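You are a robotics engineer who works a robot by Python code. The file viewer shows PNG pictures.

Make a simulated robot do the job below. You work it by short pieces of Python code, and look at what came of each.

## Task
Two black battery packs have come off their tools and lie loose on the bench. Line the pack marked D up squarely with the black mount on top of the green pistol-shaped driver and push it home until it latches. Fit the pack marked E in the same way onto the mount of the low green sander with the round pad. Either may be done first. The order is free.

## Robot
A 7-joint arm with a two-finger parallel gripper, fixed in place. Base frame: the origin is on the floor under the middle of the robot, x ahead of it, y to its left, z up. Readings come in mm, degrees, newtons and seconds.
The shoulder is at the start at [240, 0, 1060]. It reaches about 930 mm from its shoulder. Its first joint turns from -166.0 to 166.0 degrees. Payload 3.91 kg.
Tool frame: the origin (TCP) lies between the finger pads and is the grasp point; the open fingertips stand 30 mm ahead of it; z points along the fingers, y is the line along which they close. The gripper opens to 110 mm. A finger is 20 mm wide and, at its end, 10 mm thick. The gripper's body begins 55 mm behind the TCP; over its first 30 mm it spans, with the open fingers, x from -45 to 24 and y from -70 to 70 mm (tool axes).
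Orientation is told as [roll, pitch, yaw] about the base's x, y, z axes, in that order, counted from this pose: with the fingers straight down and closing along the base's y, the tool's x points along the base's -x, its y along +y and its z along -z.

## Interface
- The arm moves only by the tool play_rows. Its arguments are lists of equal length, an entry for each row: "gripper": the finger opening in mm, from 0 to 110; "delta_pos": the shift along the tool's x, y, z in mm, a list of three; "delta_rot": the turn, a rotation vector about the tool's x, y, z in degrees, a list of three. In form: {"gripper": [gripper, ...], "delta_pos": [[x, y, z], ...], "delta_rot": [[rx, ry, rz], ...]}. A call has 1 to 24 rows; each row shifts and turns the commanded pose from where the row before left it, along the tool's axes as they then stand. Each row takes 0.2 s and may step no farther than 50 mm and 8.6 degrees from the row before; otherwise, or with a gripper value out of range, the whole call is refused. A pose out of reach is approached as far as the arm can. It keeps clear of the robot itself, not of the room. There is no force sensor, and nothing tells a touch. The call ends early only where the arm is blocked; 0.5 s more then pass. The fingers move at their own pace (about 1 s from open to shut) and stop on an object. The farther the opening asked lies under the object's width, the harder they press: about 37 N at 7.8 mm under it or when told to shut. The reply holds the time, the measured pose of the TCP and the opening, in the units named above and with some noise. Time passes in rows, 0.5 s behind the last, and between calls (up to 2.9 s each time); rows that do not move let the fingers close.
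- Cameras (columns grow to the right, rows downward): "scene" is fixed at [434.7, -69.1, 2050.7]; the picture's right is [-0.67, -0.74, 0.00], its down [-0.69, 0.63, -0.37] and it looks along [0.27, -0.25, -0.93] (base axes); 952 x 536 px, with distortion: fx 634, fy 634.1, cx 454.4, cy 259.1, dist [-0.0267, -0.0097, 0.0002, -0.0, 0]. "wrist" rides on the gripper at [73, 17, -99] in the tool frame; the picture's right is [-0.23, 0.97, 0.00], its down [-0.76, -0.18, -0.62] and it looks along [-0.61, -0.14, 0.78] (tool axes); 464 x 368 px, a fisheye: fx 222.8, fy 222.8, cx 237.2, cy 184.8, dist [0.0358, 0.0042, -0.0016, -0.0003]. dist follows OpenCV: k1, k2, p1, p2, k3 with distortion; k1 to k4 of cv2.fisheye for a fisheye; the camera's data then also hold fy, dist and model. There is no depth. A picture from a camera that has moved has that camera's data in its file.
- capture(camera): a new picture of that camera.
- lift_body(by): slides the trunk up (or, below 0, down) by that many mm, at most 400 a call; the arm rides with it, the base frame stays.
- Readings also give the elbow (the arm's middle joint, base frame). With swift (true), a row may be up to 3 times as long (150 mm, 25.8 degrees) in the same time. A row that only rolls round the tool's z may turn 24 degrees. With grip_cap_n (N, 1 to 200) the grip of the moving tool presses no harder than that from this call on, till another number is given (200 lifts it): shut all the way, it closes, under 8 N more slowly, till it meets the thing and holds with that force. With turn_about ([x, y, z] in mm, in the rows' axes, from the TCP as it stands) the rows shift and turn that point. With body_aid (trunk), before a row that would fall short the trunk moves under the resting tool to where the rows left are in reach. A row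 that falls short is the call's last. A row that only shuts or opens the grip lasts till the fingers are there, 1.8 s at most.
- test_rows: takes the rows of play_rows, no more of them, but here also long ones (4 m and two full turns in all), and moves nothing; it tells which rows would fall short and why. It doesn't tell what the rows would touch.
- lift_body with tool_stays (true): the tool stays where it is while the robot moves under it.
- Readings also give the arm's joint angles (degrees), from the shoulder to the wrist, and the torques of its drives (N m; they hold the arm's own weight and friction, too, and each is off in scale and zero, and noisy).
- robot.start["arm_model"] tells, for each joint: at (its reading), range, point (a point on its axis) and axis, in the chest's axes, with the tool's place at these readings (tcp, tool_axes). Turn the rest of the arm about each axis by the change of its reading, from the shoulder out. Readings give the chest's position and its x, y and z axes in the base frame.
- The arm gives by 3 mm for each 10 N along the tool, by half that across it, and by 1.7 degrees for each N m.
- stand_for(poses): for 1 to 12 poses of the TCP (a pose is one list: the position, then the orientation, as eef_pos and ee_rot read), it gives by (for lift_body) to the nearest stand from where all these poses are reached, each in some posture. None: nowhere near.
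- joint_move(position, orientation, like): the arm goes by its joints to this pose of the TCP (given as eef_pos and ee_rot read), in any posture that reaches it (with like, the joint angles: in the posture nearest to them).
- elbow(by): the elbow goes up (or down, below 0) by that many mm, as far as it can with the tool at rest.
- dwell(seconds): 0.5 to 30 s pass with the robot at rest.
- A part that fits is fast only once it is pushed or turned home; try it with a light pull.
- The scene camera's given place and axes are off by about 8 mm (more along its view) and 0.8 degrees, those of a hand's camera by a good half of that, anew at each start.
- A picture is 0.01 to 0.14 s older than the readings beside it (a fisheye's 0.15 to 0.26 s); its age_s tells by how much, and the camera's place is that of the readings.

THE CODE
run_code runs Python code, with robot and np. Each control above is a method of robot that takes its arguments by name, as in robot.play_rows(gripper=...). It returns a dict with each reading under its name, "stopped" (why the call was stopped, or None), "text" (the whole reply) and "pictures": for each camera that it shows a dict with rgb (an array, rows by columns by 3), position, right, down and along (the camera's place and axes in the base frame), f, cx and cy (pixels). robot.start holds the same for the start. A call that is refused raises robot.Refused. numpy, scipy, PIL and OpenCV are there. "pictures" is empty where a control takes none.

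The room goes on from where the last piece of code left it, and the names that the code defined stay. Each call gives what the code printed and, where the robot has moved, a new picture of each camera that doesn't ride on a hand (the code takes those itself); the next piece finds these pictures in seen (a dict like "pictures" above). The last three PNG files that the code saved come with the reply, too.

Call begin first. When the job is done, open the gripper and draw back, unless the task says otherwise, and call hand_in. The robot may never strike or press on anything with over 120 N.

Request:
begin()

```text
The code runs in /workdir/runs/start0.
t: 0.0
eef_pos: [211.3, -370.8, 1209.7]
ee_rot: [0.0, 0.0, -0.1]
finger_gap: 109.8
joint angles: [34.4, 117.2, 54.5, 100.7, 53.0, 115.0, 27.6]
joint torques: [0.18, 11.59, -7.57, -2.12, -0.14, -0.29, 0.16]
elbow: [478.2, -199.0, 1243.1]
trunk travel left (down, up): [-575.0, 107.0]
chest position: [140.9, -0.1, 1059.5]
chest axes: [[1.0, 0.0, 0.0], [0.0, 1.0, 0.0], [0.0, 0.0, 1.0]]
at 0 s; pictures: scene
```

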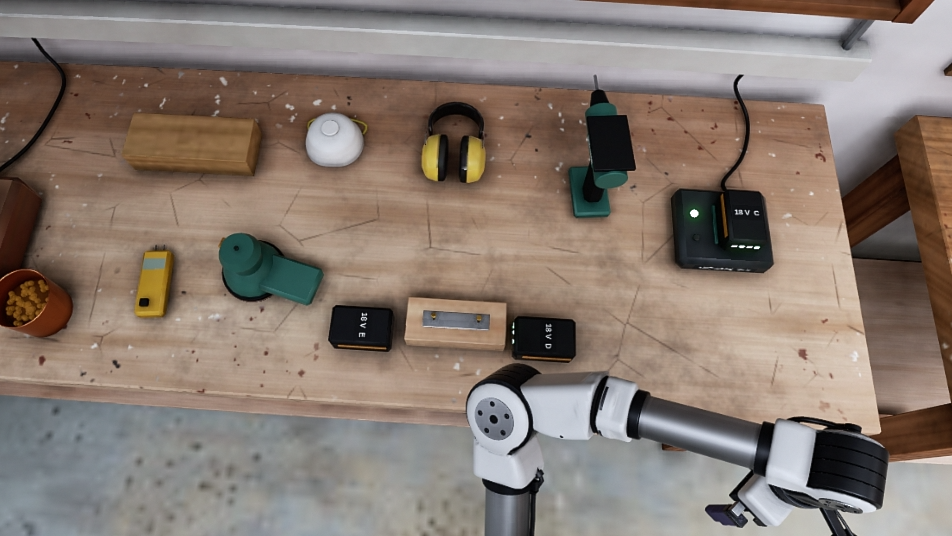

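```python
import cv2, json
from PIL import Image
s=robot.start
for k,v in s.items():
    if k not in('pictures',): print(k,':',v)
p=s['pictures']['scene']
print({k:v for k,v in p.items() if k!='rgb'})
im=Image.fromarray(p['rgb'])
im.crop((200,200,620,400)).resize((1680,800),Image.LANCZOS).save('a.png')
im.crop((520,50,820,300)).resize((1200,1000),Image.LANCZOS).save('b.png')
r=robot.capture(camera='wrist')
w=r['pictures']['wrist']
print({k:v for k,v in w.items() if k!='rgb'})
Image.fromarray(w['rgb']).resize((928,736),Image.LANCZOS).save('c.png')
```

```text
stopped : None
text : t: 0.0
eef_pos: [211.3, -370.8, 1209.7]
ee_rot: [0.0, 0.0, -0.1]
finger_gap: 109.8
joint angles: [34.4, 117.2, 54.5, 100.7, 53.0, 115.0, 27.6]
joint torques: [0.18, 11.59, -7.57, -2.12, -0.14, -0.29, 0.16]
elbow: [478.2, -199.0, 1243.1]
trunk travel left (down, up): [-575.0, 107.0]
chest position: [140.9, -0.1, 1059.5]
chest axes: [[1.0, 0.0, 0.0], [0.0, 1.0, 0.0], [0.0, 0.0, 1.0]]
t : 0.0
eef_pos : [211.3, -370.8, 1209.7]
ee_rot : [0.0, 0.0, -0.1]
finger_gap : 109.8
joint angles : [34.4, 117.2, 54.5, 100.7, 53.0, 115.0, 27.6]
joint torques : [0.18, 11.59, -7.57, -2.12, -0.14, -0.29, 0.16]
elbow : [478.2, -199.0, 1243.1]
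trunk travel left (down, up) : [-575.0, 107.0]
chest position : [140.9, -0.1, 1059.5]
chest axes : [[1.0, 0.0, 0.0], [0.0, 1.0, 0.0], [0.0, 0.0, 1.0]]
arm_model : {'at': [34.42, 117.16, 54.48, 100.71, 53.04, 114.97, 27.6], 'range': [[-164.0, 164.0], [-66.0, 124.0], [-147.0, 147.0], [2.0, 147.0], [-164.0, 164.0], [-115.0, 115.0], [-172.0, 172.0]], 'point': [[100.0, 0.0, 100.0], [100.0, 0.0, 0.0], [179.3, -54.3, 49.3], [340.3, -199.4, 182.6], [268.7, -268.6, 250.5], [72.0, -371.1, 354.1], [72.0, -371.1, 284.1]], 'axis': [[0.0, 0.0, -1.0], [-0.5652, -0.8249, 0.0], [0.734, -0.5029, 0.4565], [-0.0219, -0.6893, -0.7241], [-0.8034, -0.419, 0.4231], [0.4623, -0.8867, -0.0002], [-0.001, -0.0003, -1.0]], 'slides': [False, False, False, False, False, False, False], 'tcp': [71.8, -371.2, 149.1], 'tool_axes': [[-1.0, 0.0011, 0.001], [0.0011, 1.0, -0.0003], [-0.001, -0.0003, -1.0]]}
{'position': array([ 434.7,  -69.1, 2050.7]), 'right': array([-0.6728, -0.7398,  0.    ]), 'down': array([-0.688 ,  0.6256, -0.3679]), 'along': array([ 0.2722, -0.2475, -0.9299]), 'f': 634.0, 'cx': 454.4, 'cy': 259.1, 'fy': 634.1, 'dist': array([-0.0267, -0.0097,  0.0002, -0.    ,  0.    ]), 'model': 'radial', 'age_s': 0.074}
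{'position': array([ 138.5, -354.6, 1308.4]), 'right': array([ 2.282e-01,  9.736e-01, -6.000e-04]), 'down': array([ 0.7627, -0.1784,  0.6216]), 'along': array([ 0.6051, -0.1422, -0.7833]), 'f': 222.8, 'cx': 237.2, 'cy': 184.8, 'fy': 222.8, 'dist': array([ 0.0358,  0.0042, -0.0016, -0.0003]), 'model': 'fisheye', 'age_s': 0.204}
at 0 s; pictures: a.png, b.png, c.png
```

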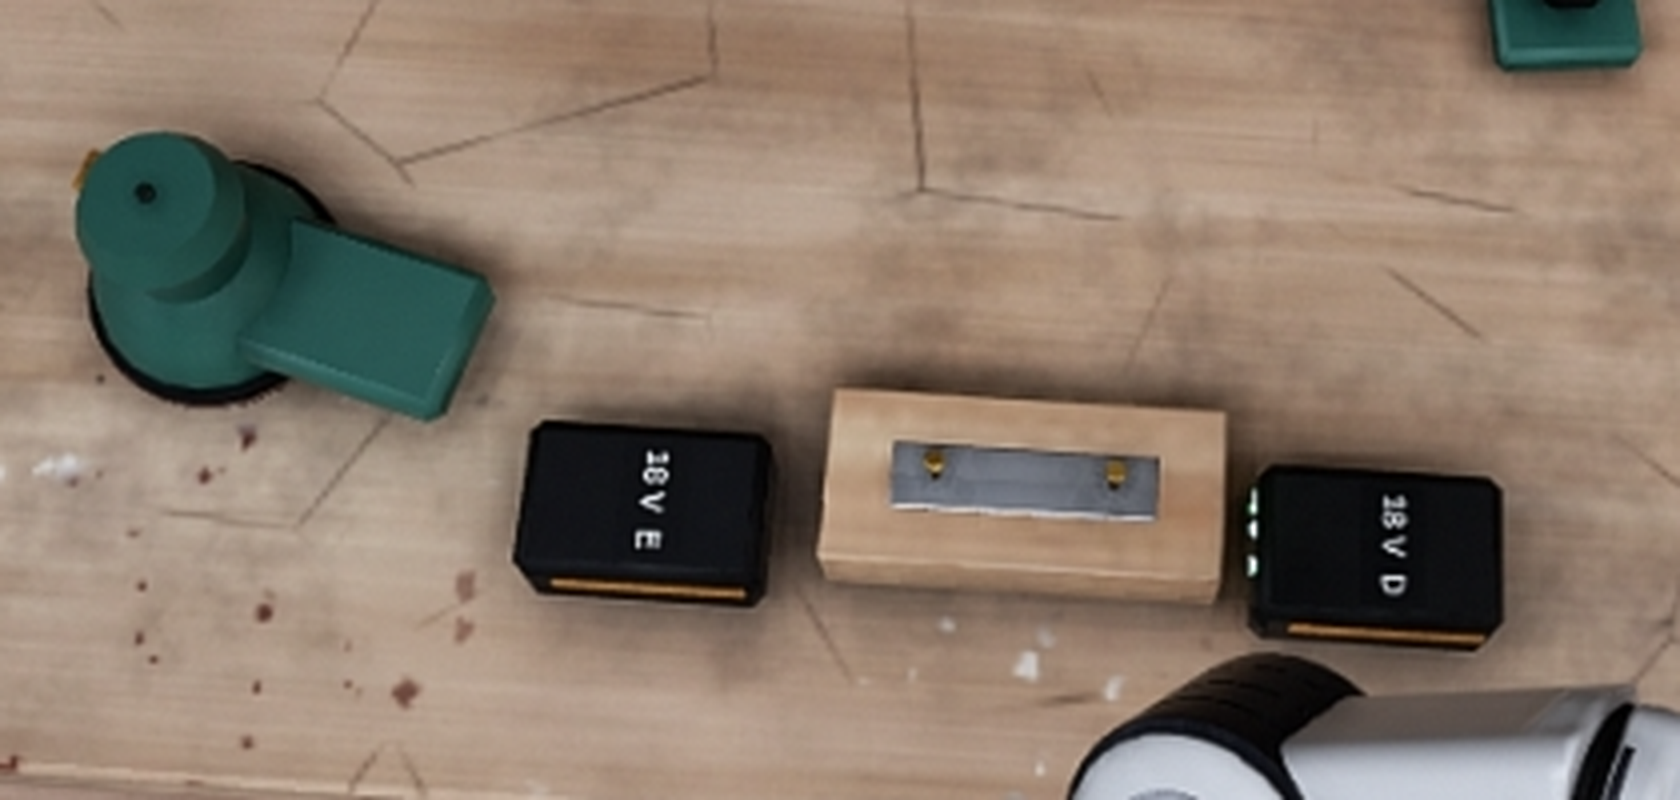

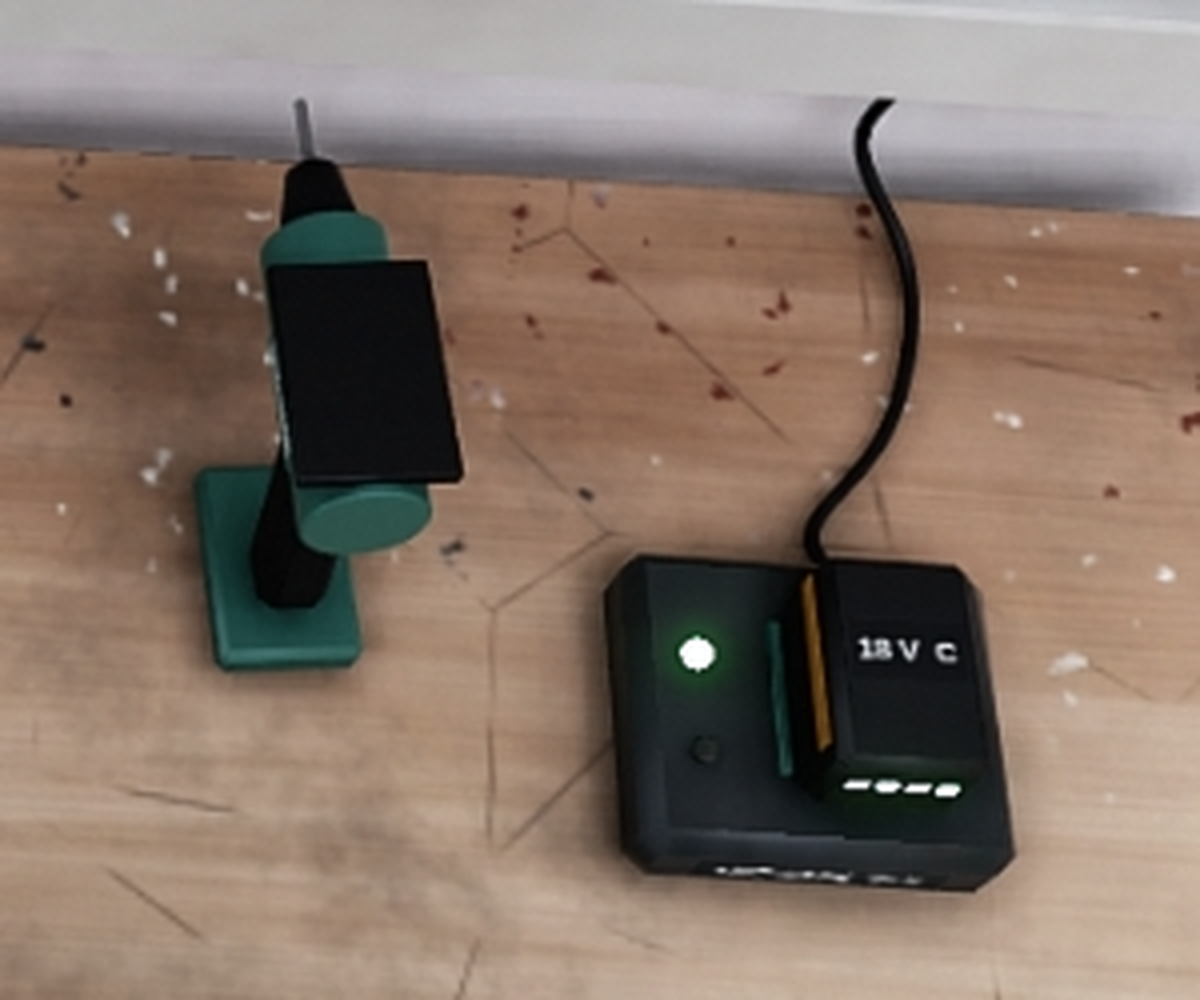

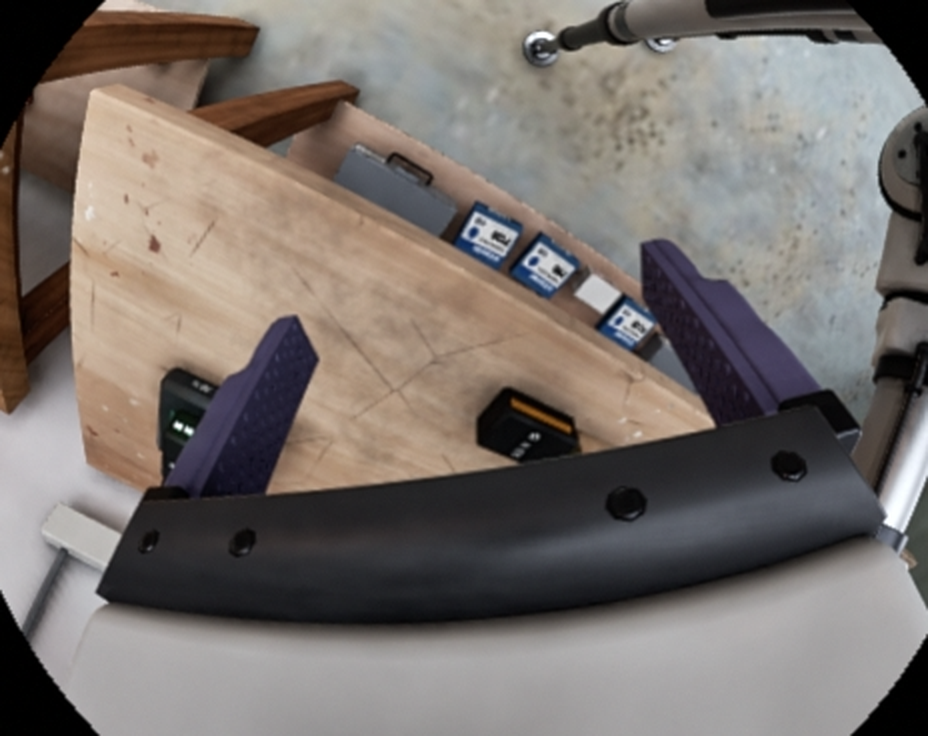

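```python
from scipy.spatial.transform import Rotation as Rot
from scipy.optimize import least_squares
np.set_printoptions(precision=1,suppress=True)
R0=np.diag([-1.,1,-1])
def rpy2R(r): return Rot.from_euler('xyz',r,degrees=True).as_matrix()@R0
def R2rpy(R): return Rot.from_matrix(R@R0).as_euler('xyz',degrees=True)
def KK(c): return np.array([[c['f'],0,c['cx']],[0,c.get('fy',c['f']),c['cy']],[0,0,1.]])
def CR(c): return np.stack([c['right'],c['down'],c['along']],1)
def ray(c,uv):
    p=np.array(uv,float).reshape(-1,1,2)
    if c['model']=='fisheye': n=cv2.fisheye.undistortPoints(p,KK(c),np.array(c['dist'],float))
    else: n=cv2.undistortPoints(p,KK(c),np.array(c['dist'],float))
    n=n.reshape(-1,2); d=np.c_[n,np.ones(len(n))]@CR(c).T
    d/=np.linalg.norm(d,axis=1)[:,None]
    return d if np.ndim(uv)>1 else d[0]
def proj(c,P):
    Q=(np.array(P,float).reshape(-1,3)-c['position'])@CR(c)
    if c['model']=='fisheye':
        r=np.hypot(Q[:,0],Q[:,1]); th=np.arctan2(r,Q[:,2]); k=c['dist']
        td=th*(1+k[0]*th**2+k[1]*th**4+k[2]*th**6+k[3]*th**8)
        uv=np.c_[c['f']*td*Q[:,0]/np.maximum(r,1e-9)+c['cx'],c['fy']*td*Q[:,1]/np.maximum(r,1e-9)+c['cy']]
    else:
        uv=cv2.projectPoints(Q,np.zeros(3),np.zeros(3),KK(c),np.array(c['dist'],float))[0].reshape(-1,2)
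    return uv if np.ndim(P)>1 else uv[0]
def onz(c,uv,z):
    d=ray(c,uv); return c['position']+d*((z-c['position'][2])/d[...,2])[...,None]
def tri(obs):
    A=np.zeros((3,3));b=np.zeros(3)
    for c,uv in obs:
        d=ray(c,uv);M=np.eye(3)-np.outer(d,d);A+=M;b+=M@c['position']
    P=np.linalg.solve(A,b)
    return P,[np.round(proj(c,P)-np.array(uv),1) for c,uv in obs]
S0=p; W0=w
print(tri([(S0,(619,359)),(W0,(217,179))]))
print(tri([(S0,(881,431)),(W0,(47,46))]))
print(tri([(S0,(824,105)),(W0,(43,231))]))
for n,uv in dict(D=(545,333),E=(362,324),dr=(610,143),sa=(293,278),ch=(720,230)).items():
    print(n,[onz(S0,uv,z) for z in (850,900,950,1100)])
```

```text
(array([ 421.5, -466.2,  906.8]), [array([ 0.6, -0.8]), array([ 0.8, -0.4])])
(array([  19.3, -707.9,  917.8]), [array([-0.1,  0. ]), array([-0., -0.])])
(array([  494.9, -1205.6,   912.8]), [array([-0.1,  0. ]), array([-0.,  0.])])
D [array([ 552.8, -415.1,  850. ]), array([ 547.9, -400.7,  900. ]), array([ 543. , -386.3,  950. ]), array([ 528.2, -343.1, 1100. ])]
E [array([ 806.8, -162.8,  850. ]), array([ 791.3, -158.9,  900. ]), array([ 775.8, -155. ,  950. ]), array([ 729.3, -143.3, 1100. ])]
dr [array([ 759.1, -827.1,  850. ]), array([ 745.5, -795.6,  900. ]), array([ 732., -764.,  950.]), array([ 691.5, -669.3, 1100. ])]
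sa [array([ 974.8, -120.3,  850. ]), array([ 952.3, -118.2,  900. ]), array([ 929.8, -116.1,  950. ]), array([ 862.4, -109.7, 1100. ])]
ch [array([ 461.9, -842.3,  850. ]), array([ 460.7, -810.1,  900. ]), array([ 459.6, -777.9,  950. ]), array([ 456.2, -681.3, 1100. ])]
at 0 s; pictures: none, as the robot has not moved
```

```python
def ortho(c,cen,z,half,res,yaw=0,grid=None):
    # image up = direction yaw (base), image right = yaw-90
    n=int(2*half/res); a=np.radians(yaw); up=np.array([np.cos(a),np.sin(a)]); rt=np.array([np.sin(a),-np.cos(a)])
    u,v=np.meshgrid(np.arange(n),np.arange(n))
    xy=np.array(cen[:2])+((u-n/2)*res)[...,None]*rt+((n/2-v)*res)[...,None]*up
    P=np.concatenate([xy,np.full((n,n,1),z)],2).reshape(-1,3)
    uv=proj(c,P).reshape(n,n,2).astype(np.float32)
    return cv2.remap(c['rgb'],uv[...,0],uv[...,1],cv2.INTER_CUBIC)
o=ortho(S0,(600,-450),912,700,1.2)
for x in range(0,1301,100):
    v=int(1166/2-(x-600)/1.2); cv2.line(o,(0,v),(1166,v),(0,255,255),1); cv2.putText(o,str(x),(0,v),0,.5,(255,255,0))
for y in range(-1100,201,100):
    u=int(1166/2-(y+450)/1.2); cv2.line(o,(u,0),(u,1166),(0,255,255),1); cv2.putText(o,str(y),(u,15),0,.5,(255,255,0))
Image.fromarray(o).save('a.png')
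print(onz(S0,[(0,380),(460,414),(881,431),(824,105),(200,66)],912))
```

```text
[[ 1151.    401.8   912. ]
 [  544.   -181.9   912. ]
 [   17.1  -711.2   912. ]
 [  494.9 -1206.5   912. ]
 [ 1487.6  -264.7   912. ]]
at 0 s; pictures: a.png
```

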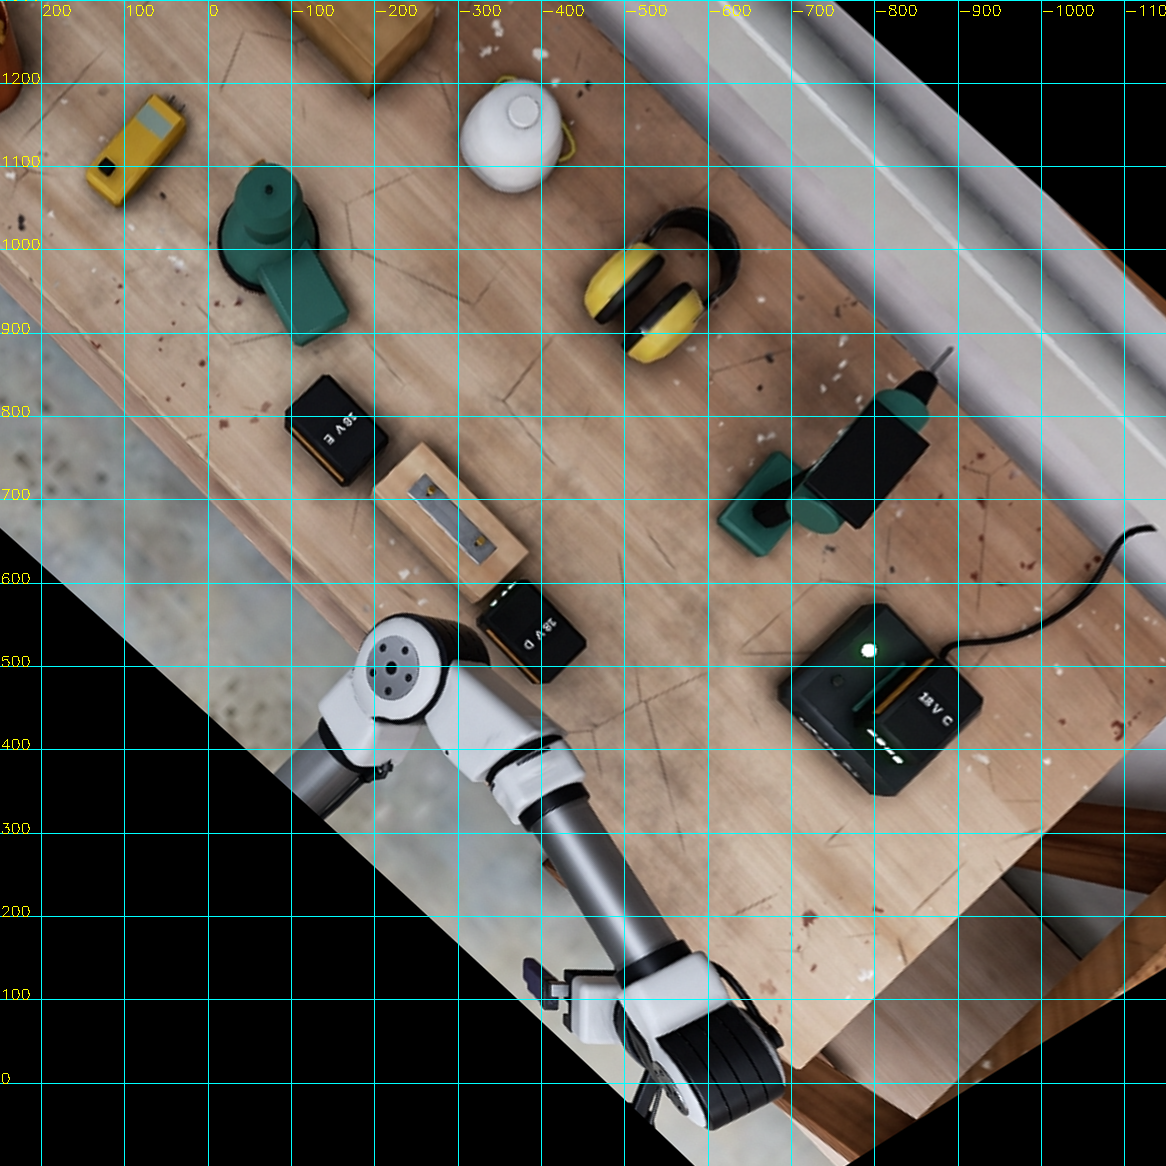

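```python
AM=robot.start['arm_model']
ST={}
def upd(r):
    for k in ('eef_pos','ee_rot','finger_gap','joint angles','joint torques','elbow','chest position','t','trunk travel left (down, up)'):
        if k in r: ST[k]=r[k]
    return r
upd(robot.start)
def cur(): return np.array(ST['eef_pos'],float),rpy2R(ST['ee_rot'])
def show(): print({k:ST[k] for k in ST})
def fk(q,chest=None):
    chest=np.array(ST['chest position'] if chest is None else chest,float)
    T=np.eye(4);pts=[];axs=[]
    for i in range(7):
        a=np.array(AM['axis'][i]);a=a/np.linalg.norm(a);p=np.array(AM['point'][i])
        pts.append(T[:3,:3]@p+T[:3,3]+chest);axs.append(T[:3,:3]@a)
        Ri=Rot.from_rotvec(a*np.radians(q[i]-AM['at'][i])).as_matrix()
        Ti=np.eye(4);Ti[:3,:3]=Ri;Ti[:3,3]=p-Ri@p;T=T@Ti
    return T[:3,:3]@np.array(AM['tcp'])+T[:3,3]+chest,T[:3,:3]@np.array(AM['tool_axes']).T,np.array(pts),np.array(axs)
GRIP=[110.]
def mkrows(P0,Rs,P1,R1,step=30,rstep=7,n=None):
    rv=Rot.from_matrix(Rs.T@R1).as_rotvec(degrees=True)
    if n is None: n=max(1,int(np.ceil(max(np.linalg.norm(P1-P0)/step,np.linalg.norm(rv)/rstep))))
    dp=[];dr=[];R=Rs.copy()
    for i in range(n):
        dp.append((R.T@((P1-P0)/n)).tolist());dr.append((rv/n).tolist())
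        R=R@Rot.from_rotvec(rv/n,degrees=True).as_matrix()
    return dp,dr
def goto(P,R=None,g=None,step=30,rstep=7,test=False,quiet=False,**kw):
    P0,Rs=cur(); P=np.array(P,float)
    R=Rs if R is None else (rpy2R(R) if np.ndim(R)==1 else R)
    if g is not None and not test: GRIP[0]=g
    dp,dr=mkrows(P0,Rs,P,R,step,rstep)
    if test:
        return robot.test_rows(gripper=[GRIP[0]]*len(dp[:24]),delta_pos=dp[:24],delta_rot=dr[:24])['text']
    for i in range(0,len(dp),24):
        r=upd(robot.play_rows(gripper=[GRIP[0]]*len(dp[i:i+24]),delta_pos=dp[i:i+24],delta_rot=dr[i:i+24],**kw))
        if r['stopped']: print('STOPPED',r['stopped']);break
    P2,R2=cur()
    if not quiet: print('at',P2,ST['ee_rot'],'err',P2-P,round(np.degrees(Rot.from_matrix(R2.T@R).magnitude()),2),'q',ST['joint angles'],'elb',ST['elbow'],'gap',ST['finger_gap'])
    return r
PICS={}
def snap(name,cam='wrist',scale=2.5,save=None):
    r=robot.capture(camera=cam); upd(r); c=r['pictures'][cam]; c['st']=dict(ST); PICS[name]=c
    if save: Image.fromarray(c['rgb']).resize((int(c['rgb'].shape[1]*scale),int(c['rgb'].shape[0]*scale)),Image.LANCZOS).save(save)
    return c
r=upd(robot.lift_body(by=100)); print(r['text'])
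print(goto([480,-380,1200],[0,0,-45],test=True))
```

```text
t: 1.7
eef_pos: [212.9, -372.1, 1309.0]
ee_rot: [0.0, 0.0, 0.0]
finger_gap: 109.8
joint angles: [34.4, 117.3, 54.4, 100.5, 53.0, 115.1, 27.7]
joint torques: [0.48, 12.25, -7.58, -2.45, -0.17, -0.21, 0.17]
elbow: [483.2, -201.0, 1341.9]
trunk travel left (down, up): [-675.0, 7.0]
chest position: [141.0, -0.9, 1158.8]
chest axes: [[1.0, 0.0, -0.0003], [0.0, 1.0, 0.0001], [0.0003, -0.0001, 1.0]]
every row is in reach
at 2 s; pictures: scene
```

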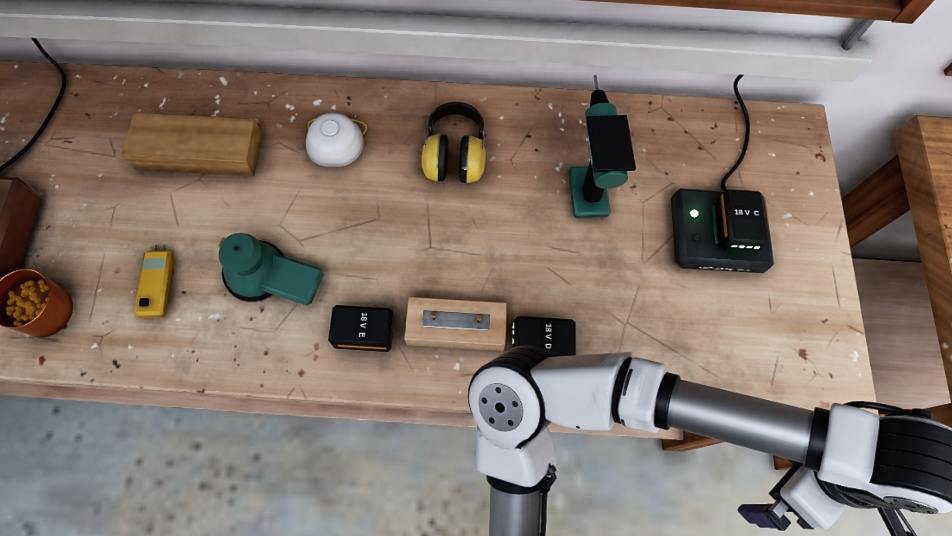

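```python
goto([500,-400,1200],[0,0,-45])
c=snap('v1',save='a.png')
```

```text
at [ 498.6 -398.9 1198. ] [-0.1, 0.2, -44.9] err [-1.4  1.1 -2. ] 0.25 q [5.3, 109.1, 70.5, 95.8, 67.9, 106.4, 117.2] elb [570.0, -60.8, 1287.1] gap 109.8
at 5 s; pictures: scene, a.png
```

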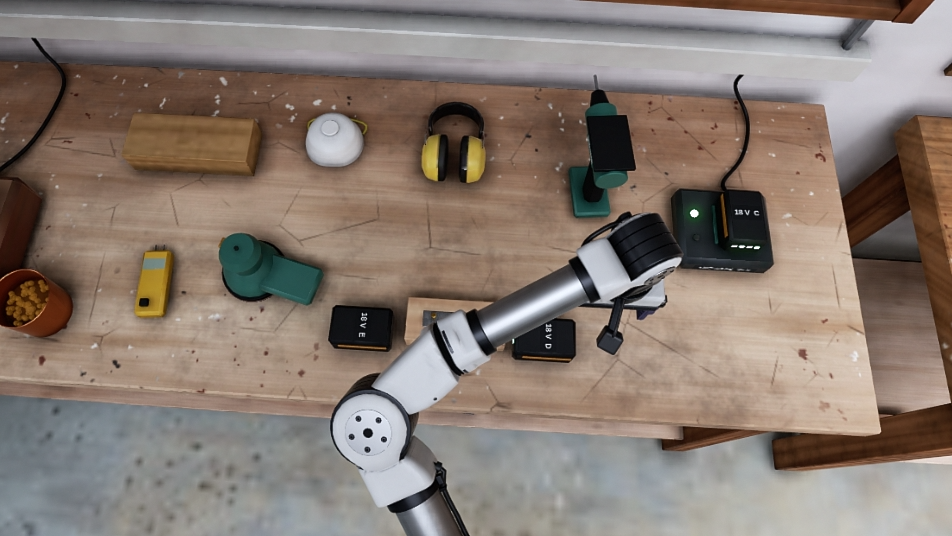

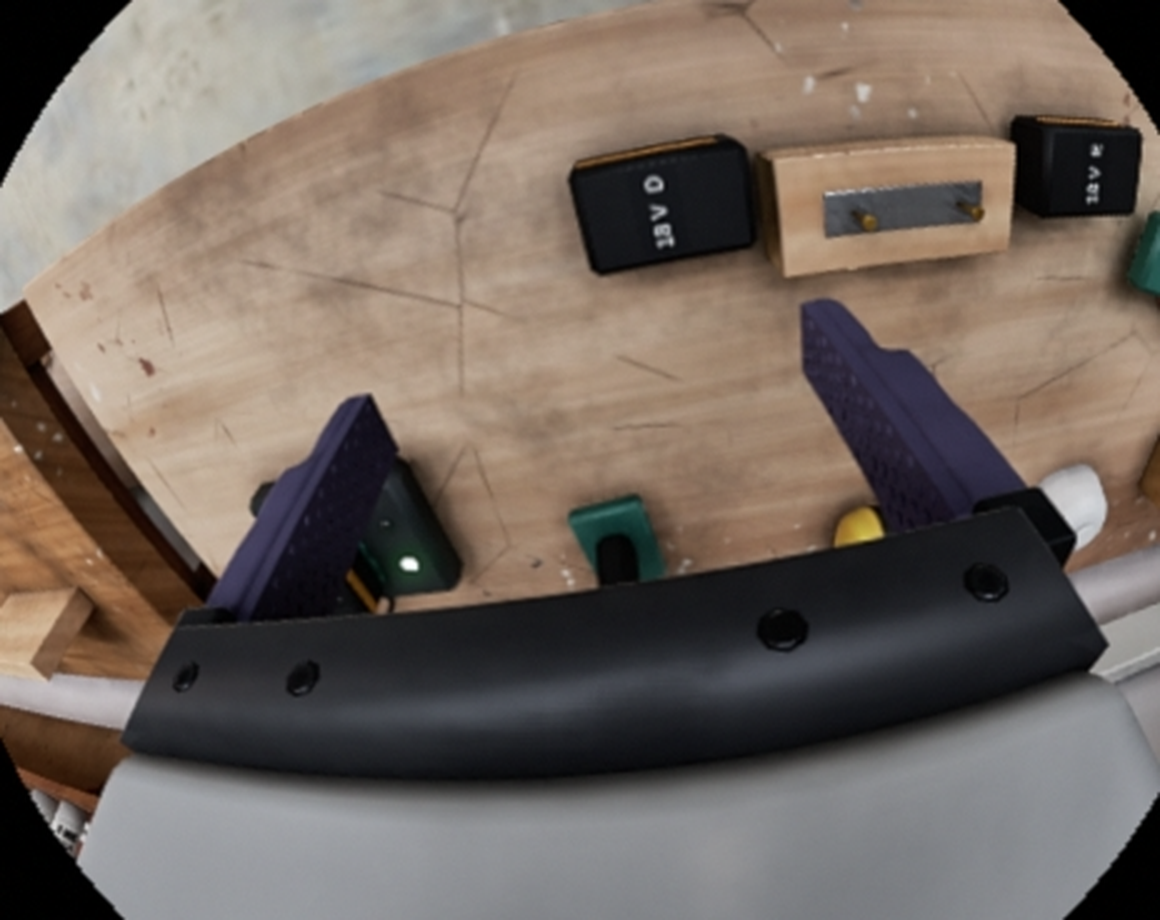

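```python
goto([570,-550,1230],[0,-35,-43])
c=snap('v2',save='a.png')
```

```text
at [ 569.3 -550.4 1230.5] [0.2, -35.2, -43.3] err [-0.7 -0.4  0.5] 0.32 q [16.7, 111.2, 76.7, 84.5, 100.5, 87.3, 120.1] elb [550.9, -128.2, 1294.5] gap 109.8
at 6 s; pictures: scene, a.png
```

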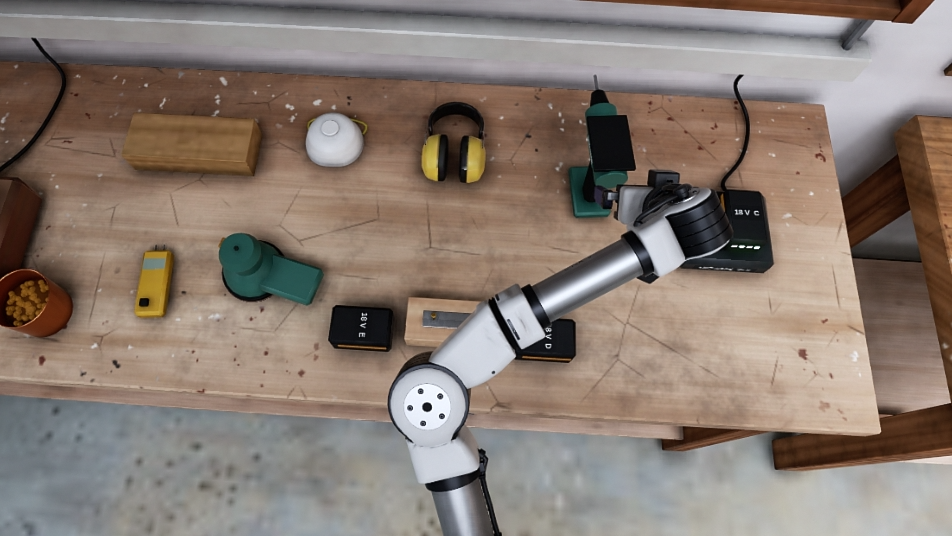

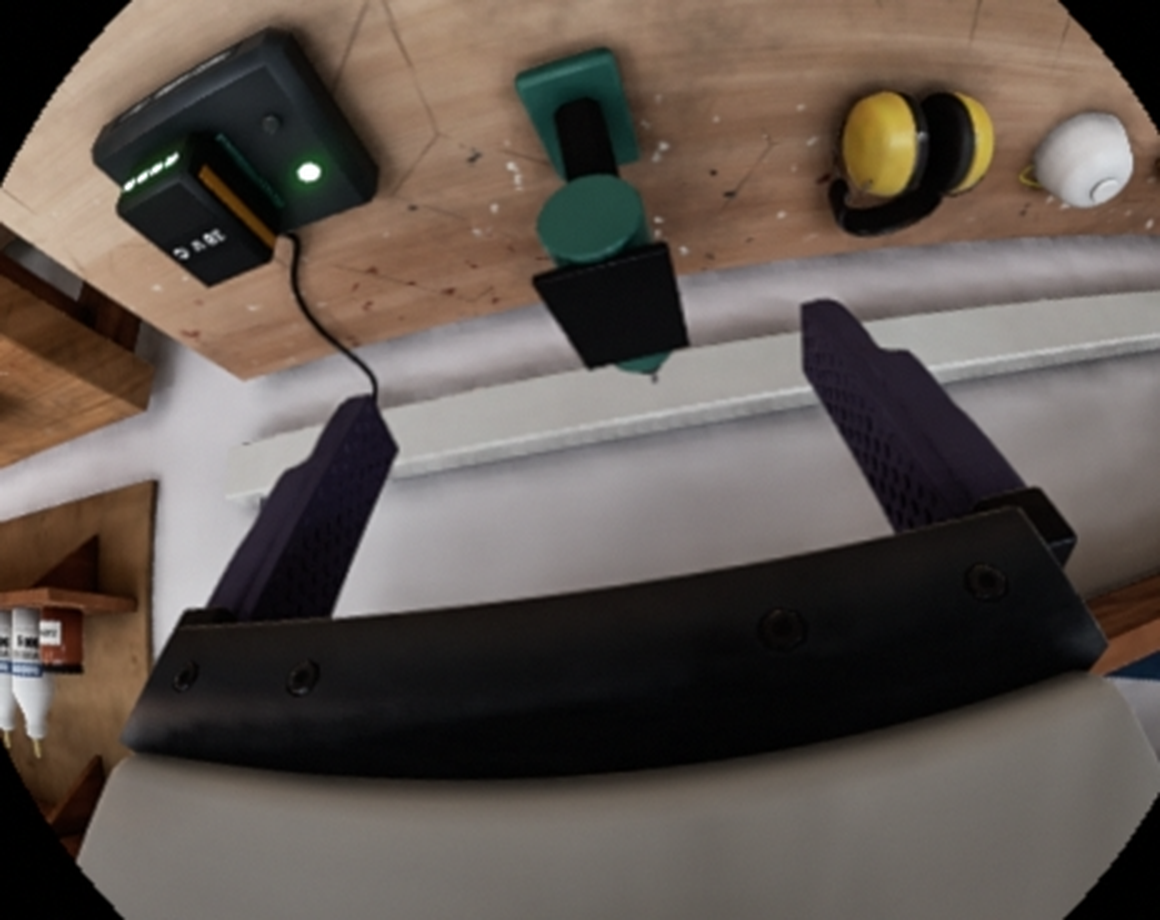

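```python
def crop(c,box,scale,fn,gamma=1.0,pts=None,lines=None,grid=0):
    a=c['rgb'] if isinstance(c,dict) else c
    x0,y0,x1,y1=box
    a=(255*(a/255.)**gamma).astype(np.uint8)
    im=np.array(Image.fromarray(a).crop(box).resize((int((x1-x0)*scale),int((y1-y0)*scale)),Image.BICUBIC))
    f=lambda p:(int(round((p[0]-x0+.5)*scale)),int(round((p[1]-y0+.5)*scale)))
    if grid:
        for x in range((x0//grid+1)*grid,x1,grid):
            u=f((x,0))[0];cv2.line(im,(u,0),(u,12),(0,255,255),1);cv2.putText(im,str(x),(u-12,26),0,.45,(0,255,255))
        for y in range((y0//grid+1)*grid,y1,grid):
            v=f((0,y))[1];cv2.line(im,(0,v),(12,v),(0,255,255),1);cv2.putText(im,str(y),(14,v+4),0,.45,(0,255,255))
    if pts is not None:
        for p in pts: cv2.circle(im,f(p),3,(255,0,0),1)
    if lines is not None:
        for L,col in lines: cv2.polylines(im,[np.array([f(p) for p in L])],False,col,1,cv2.LINE_AA)
    if fn: Image.fromarray(im).save(fn)
    return im
crop(PICS['v2'],(190,10,310,160),7,'a.png',0.5,grid=10)
crop(S0,(560,70,660,220),7,'b.png',0.5,grid=10)
crop(PICS['v2'],(30,5,160,125),8,'c.png',0.5,grid=10);
```

```text
at 6 s; pictures: a.png, b.png, c.png
```

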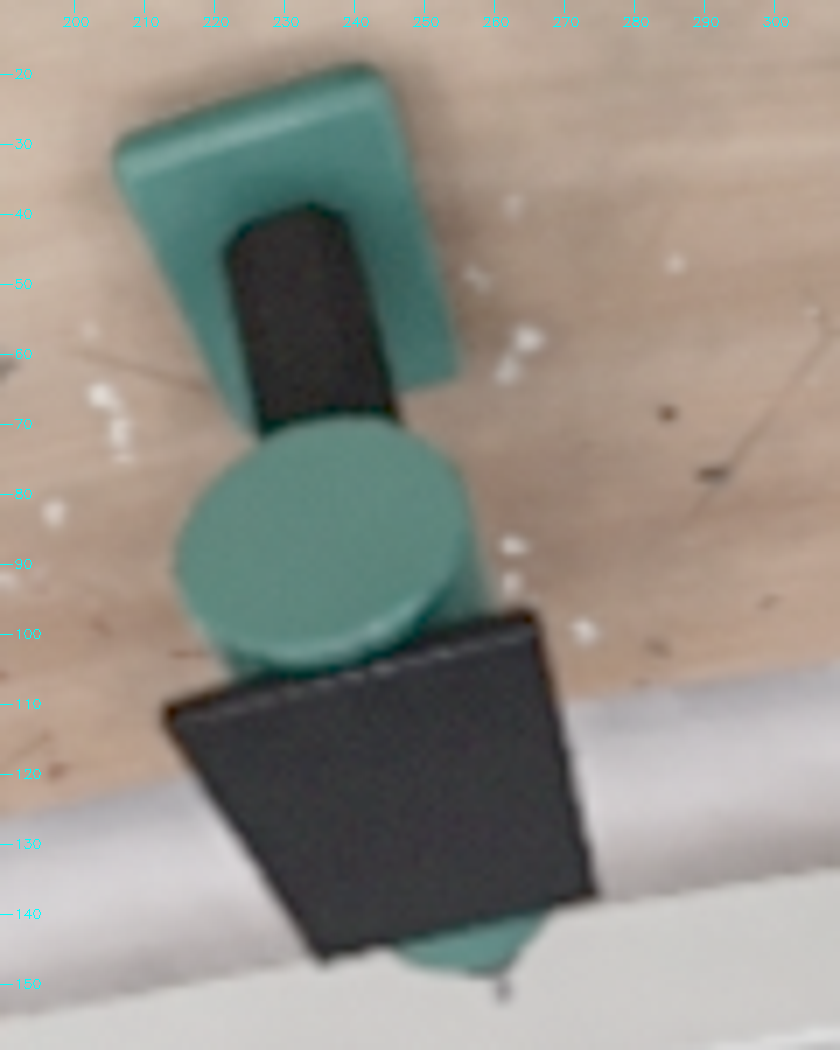

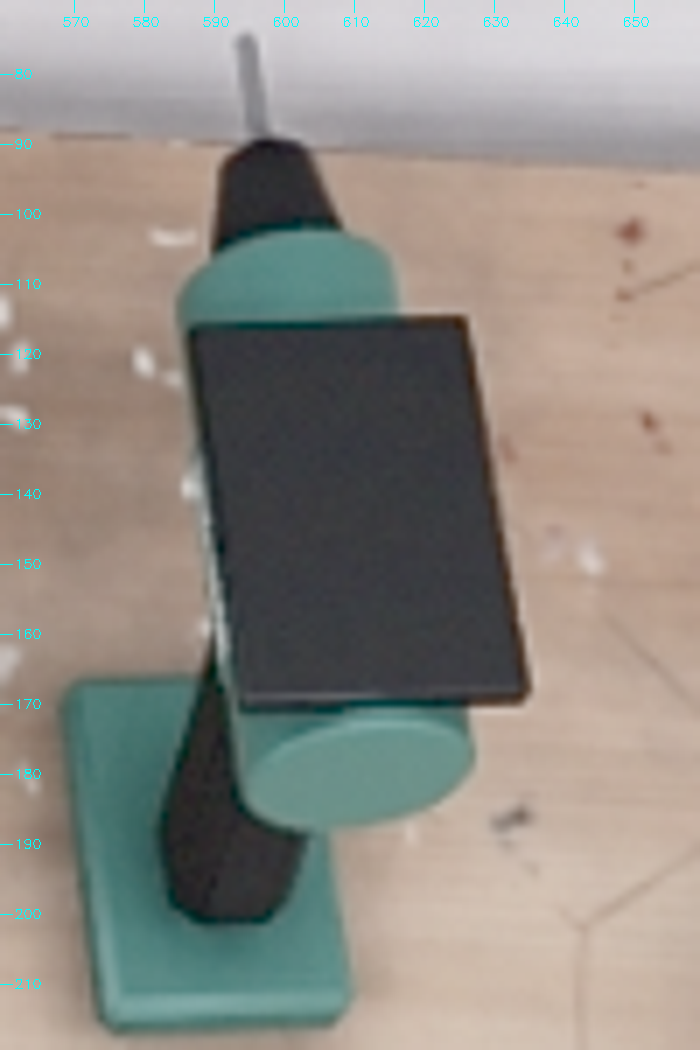

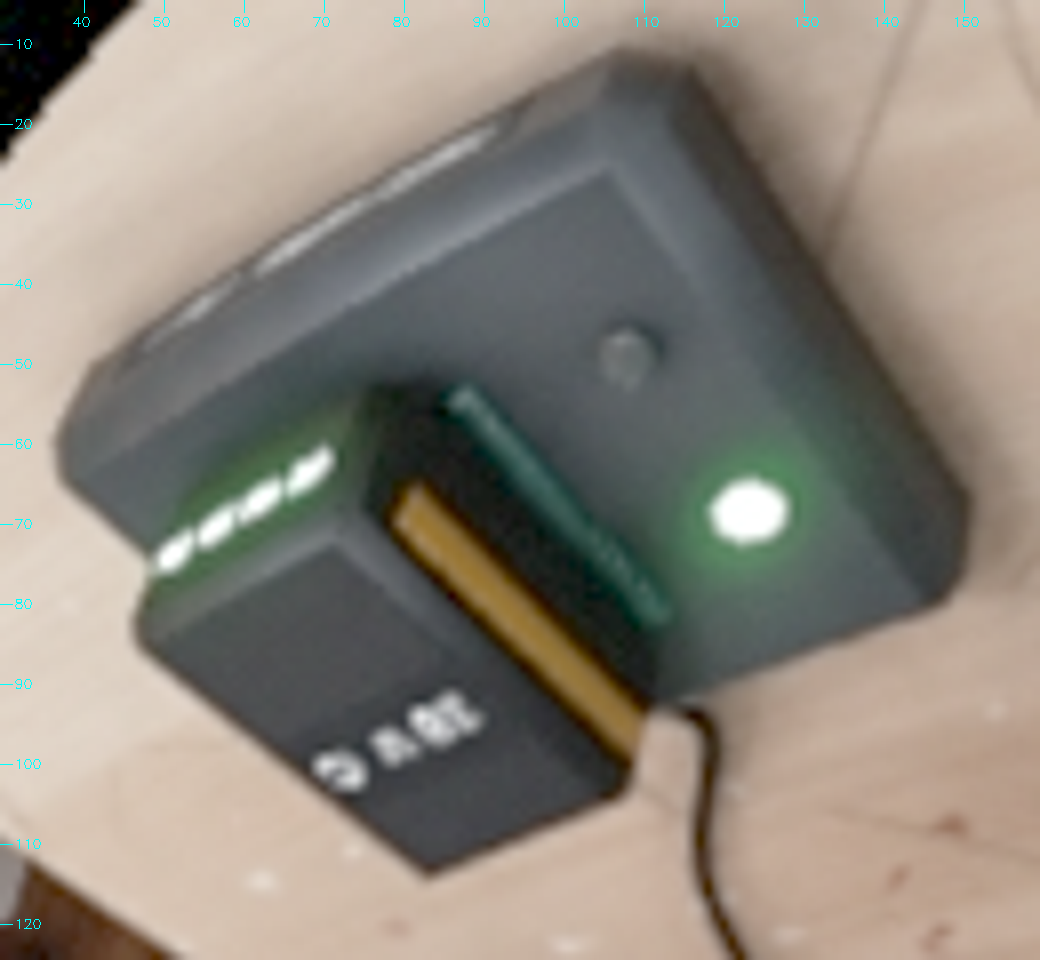

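```python
v2=PICS['v2']
pr=[((593.5,168.5),(265.8,98.5)),((635,167.5),(212.5,112)),((626,114.7),(235,147)),((586.5,115.7),(274.7,137.7))]
C=[]
for a,b in pr:
    P,e=tri([(S0,a),(v2,b)]);C.append(P);print(P,e)
C=np.array(C);print(C.mean(0),[np.linalg.norm(C[i]-C[(i+1)%4]) for i in range(4)])
d=(C[2]+C[3]-C[0]-C[1]);print(np.degrees(np.arctan2(d[1],d[0])))
print(tri([(S0,(594.3,74.5)),(v2,(261,152))]))
```

```text
[ 680.  -612.7 1088.1] [array([-2.2,  1.3]), array([-2.2,  2.3])]
[ 635.  -672.9 1082.7] [array([-2. ,  0.3]), array([-2.1,  1.1])]
[ 716.2 -735.5 1092.6] [array([-2.2,  0.4]), array([-1.9,  1.1])]
[ 761.2 -679.8 1093.5] [array([-2.2,  1. ]), array([-1.8,  1.5])]
[ 698.1 -675.2 1089.2] [np.float64(75.29846885191836), np.float64(102.9573737133935), np.float64(71.55556502816304), np.float64(105.48247298024468)]
-38.62502936819908
(array([ 825.6, -779.6, 1062.6]), [array([-1.8,  0.6]), array([-1.2,  0.8])])
at 6 s; pictures: none, as the robot has not moved
```

```python
for nm,P,o in [('v3',[660,-640,1180],[0,-30,-40]),('v4',[630,-660,1170],[0,-30,-10]),('v5',[660,-590,1170],[0,-30,-75])]:
    print(goto(P,o,test=True))
    goto(P,o); robot.dwell(seconds=0.5)
    snap(nm,save={'v3':'a.png','v4':'b.png','v5':'c.png'}[nm])
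```

```text
every row is in reach
at [ 660.1 -638.3 1182. ] [0.0, -29.8, -40.2] err [0.1 1.7 2. ] 0.28 q [37.1, 105.9, 84.9, 42.2, 102.0, 82.1, 140.4] elb [494.7, -235.0, 1260.4] gap 109.8
would fall short: row 5 (row 5: the arm is stretched; short by 6.0 mm and 4.0 degrees; no clear posture reaches the last pose from here; it does with the tool turned by [-26.0, 4.0, -15.0] degrees about the base axes; with body_aid the robot looks for a place from which the rows are in reach)
at [ 633.4 -659.  1170.3] [-0.2, -30.0, -13.8] err [3.4 1.  0.3] 3.9 q [61.3, 105.4, 95.6, 7.3, 106.5, 86.3, 127.4] elb [378.2, -325.0, 1254.2] gap 109.8
every row is in reach
at [ 660.9 -589.4 1170.2] [0.1, -30.3, -75.3] err [0.9 0.6 0.2] 0.4 q [20.5, 99.6, 73.9, 61.3, 93.4, 78.7, 172.2] elb [557.5, -155.3, 1230.6] gap 109.8
at 13 s; pictures: scene, a.png, b.png, c.png
```

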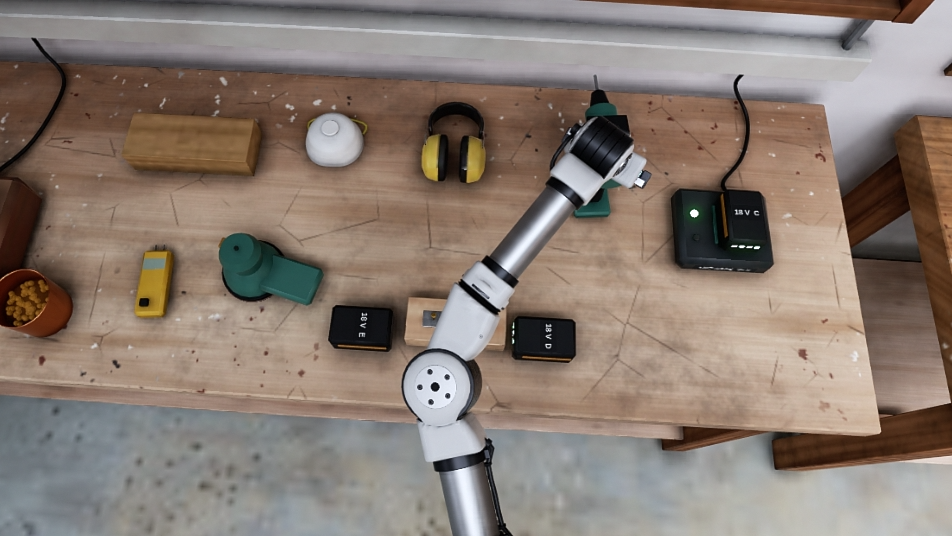

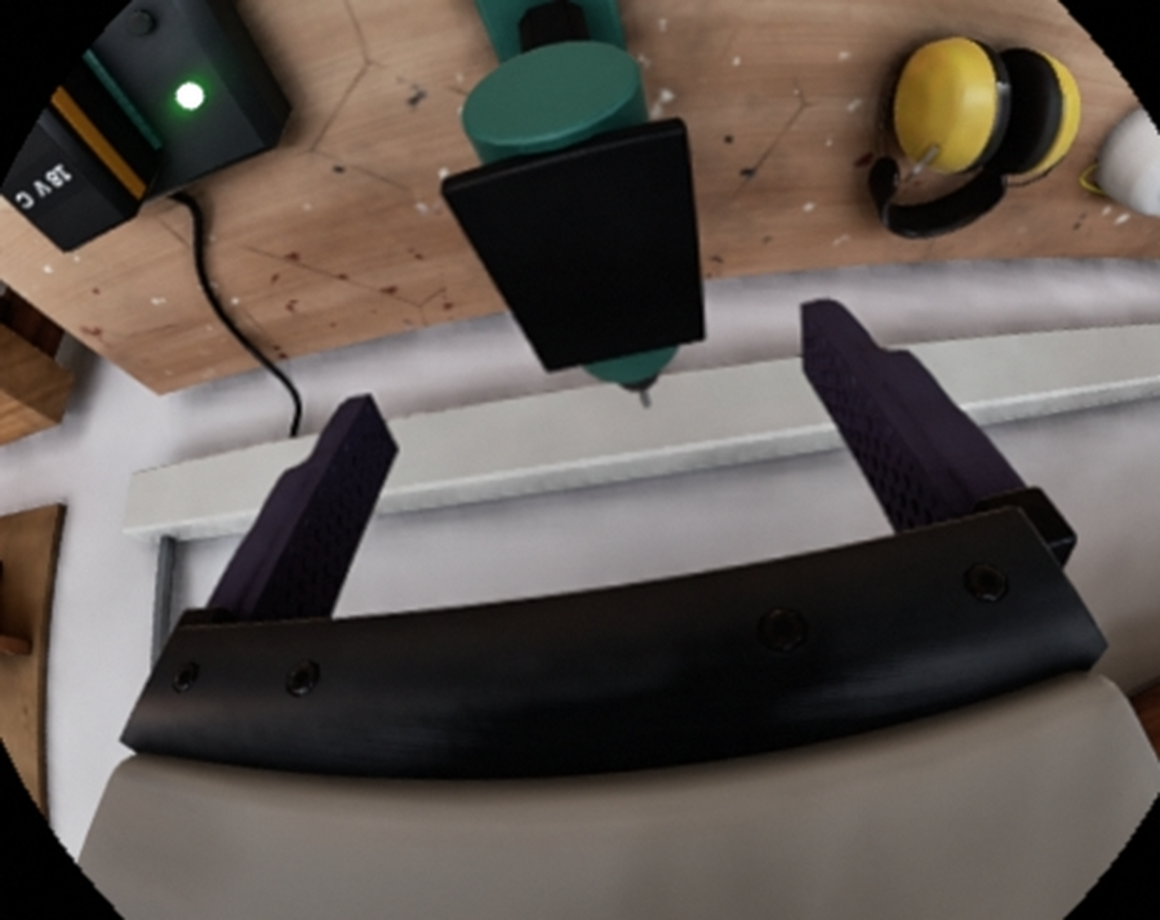

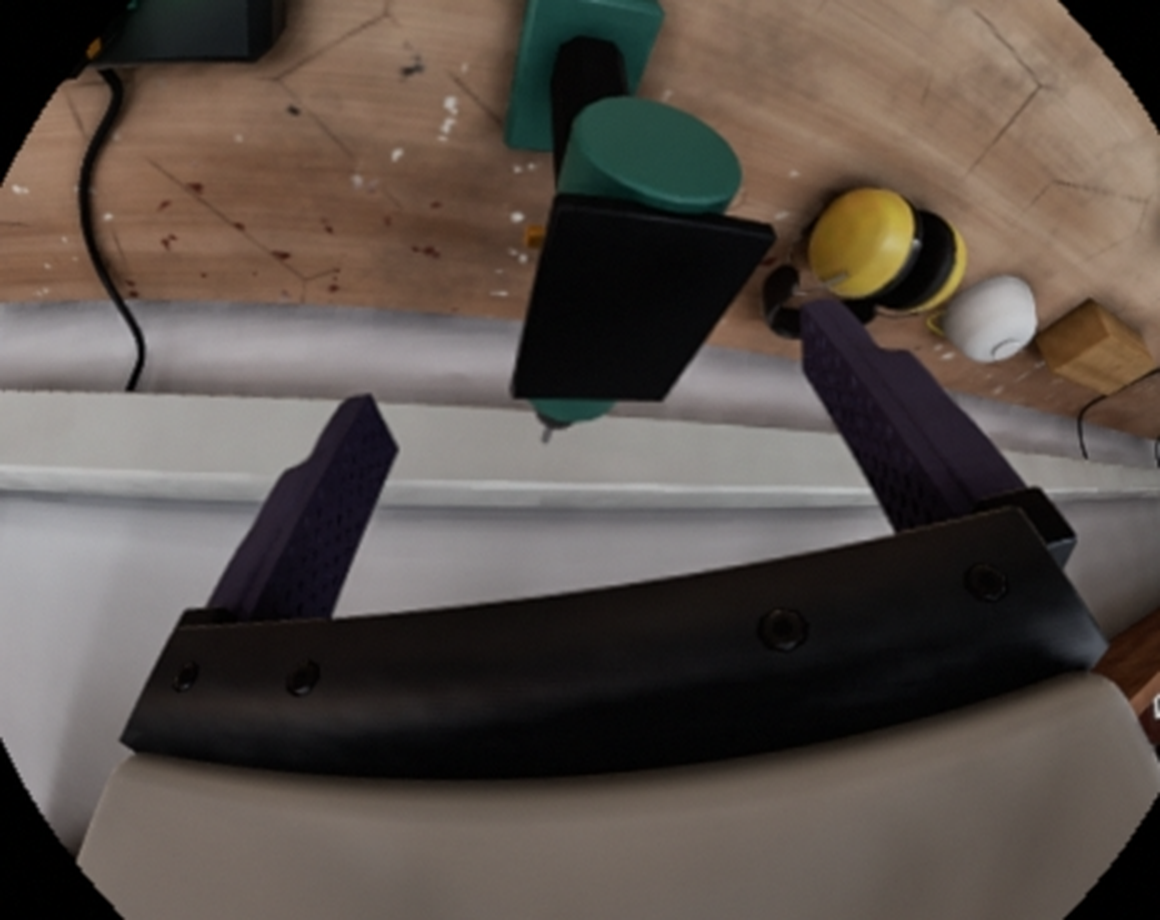

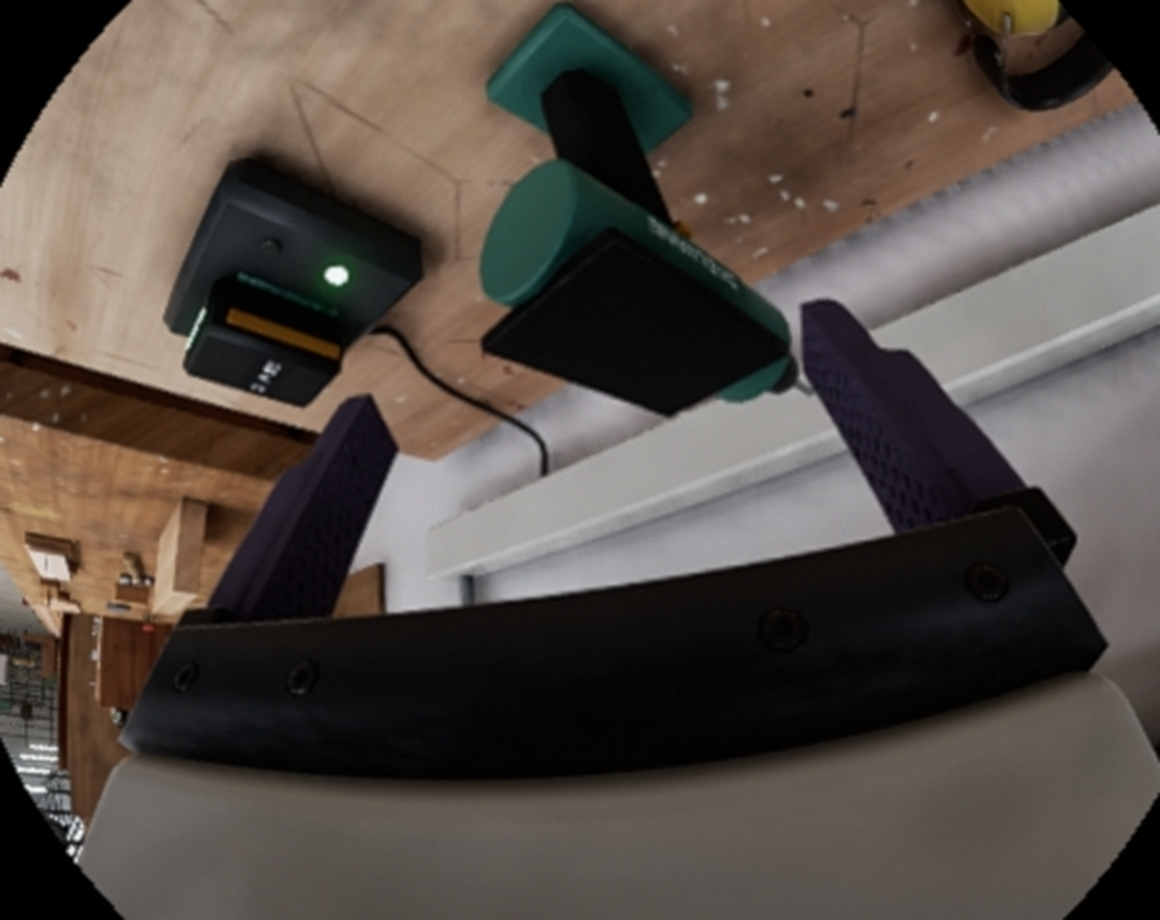

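```python
goto([600,-480,1200],[0,-20,-20])
for nm,P,o,fn in [('v6',[540,-400,1060],[0,-5,45],'a.png'),('v7',[740,-200,1070],[0,-10,45],'b.png'),('v8',[860,-130,1080],[0,-25,25],'c.png')]:
    t=goto(P,o,test=True);print(t)
    if 'every' not in t: break
    goto(P,o); upd(robot.dwell(seconds=0.5))
    snap(nm,save=fn)
```

```text
at [ 598.4 -479.  1200.4] [0.1, -19.9, -19.9] err [-1.6  1.   0.4] 0.19 q [13.0, 110.1, 77.6, 82.2, 91.1, 100.1, 104.3] elb [557.0, -108.4, 1295.5] gap 109.8
every row is in reach
at [ 540.2 -401.4 1062.8] [-0.3, -4.9, 45.4] err [ 0.2 -1.4  2.8] 0.49 q [3.6, 102.8, 85.0, 100.7, 79.2, 96.6, 29.8] elb [588.8, -56.5, 1243.9] gap 109.8
every row is in reach
at [ 742.8 -200.4 1068.9] [0.3, -9.8, 44.6] err [ 2.8 -0.4 -1.1] 0.5 q [-23.2, 102.9, 85.7, 94.4, 85.5, 97.8, 64.1] elb [574.4, 106.3, 1244.1] gap 109.8
every row is in reach
at [ 859.2 -132.2 1079.7] [-0.2, -24.9, 25.1] err [-0.8 -2.2 -0.3] 0.21 q [-26.5, 104.9, 90.5, 85.5, 99.8, 87.9, 95.6] elb [564.8, 125.2, 1249.4] gap 109.8
at 23 s; pictures: scene, a.png, b.png, c.png
```

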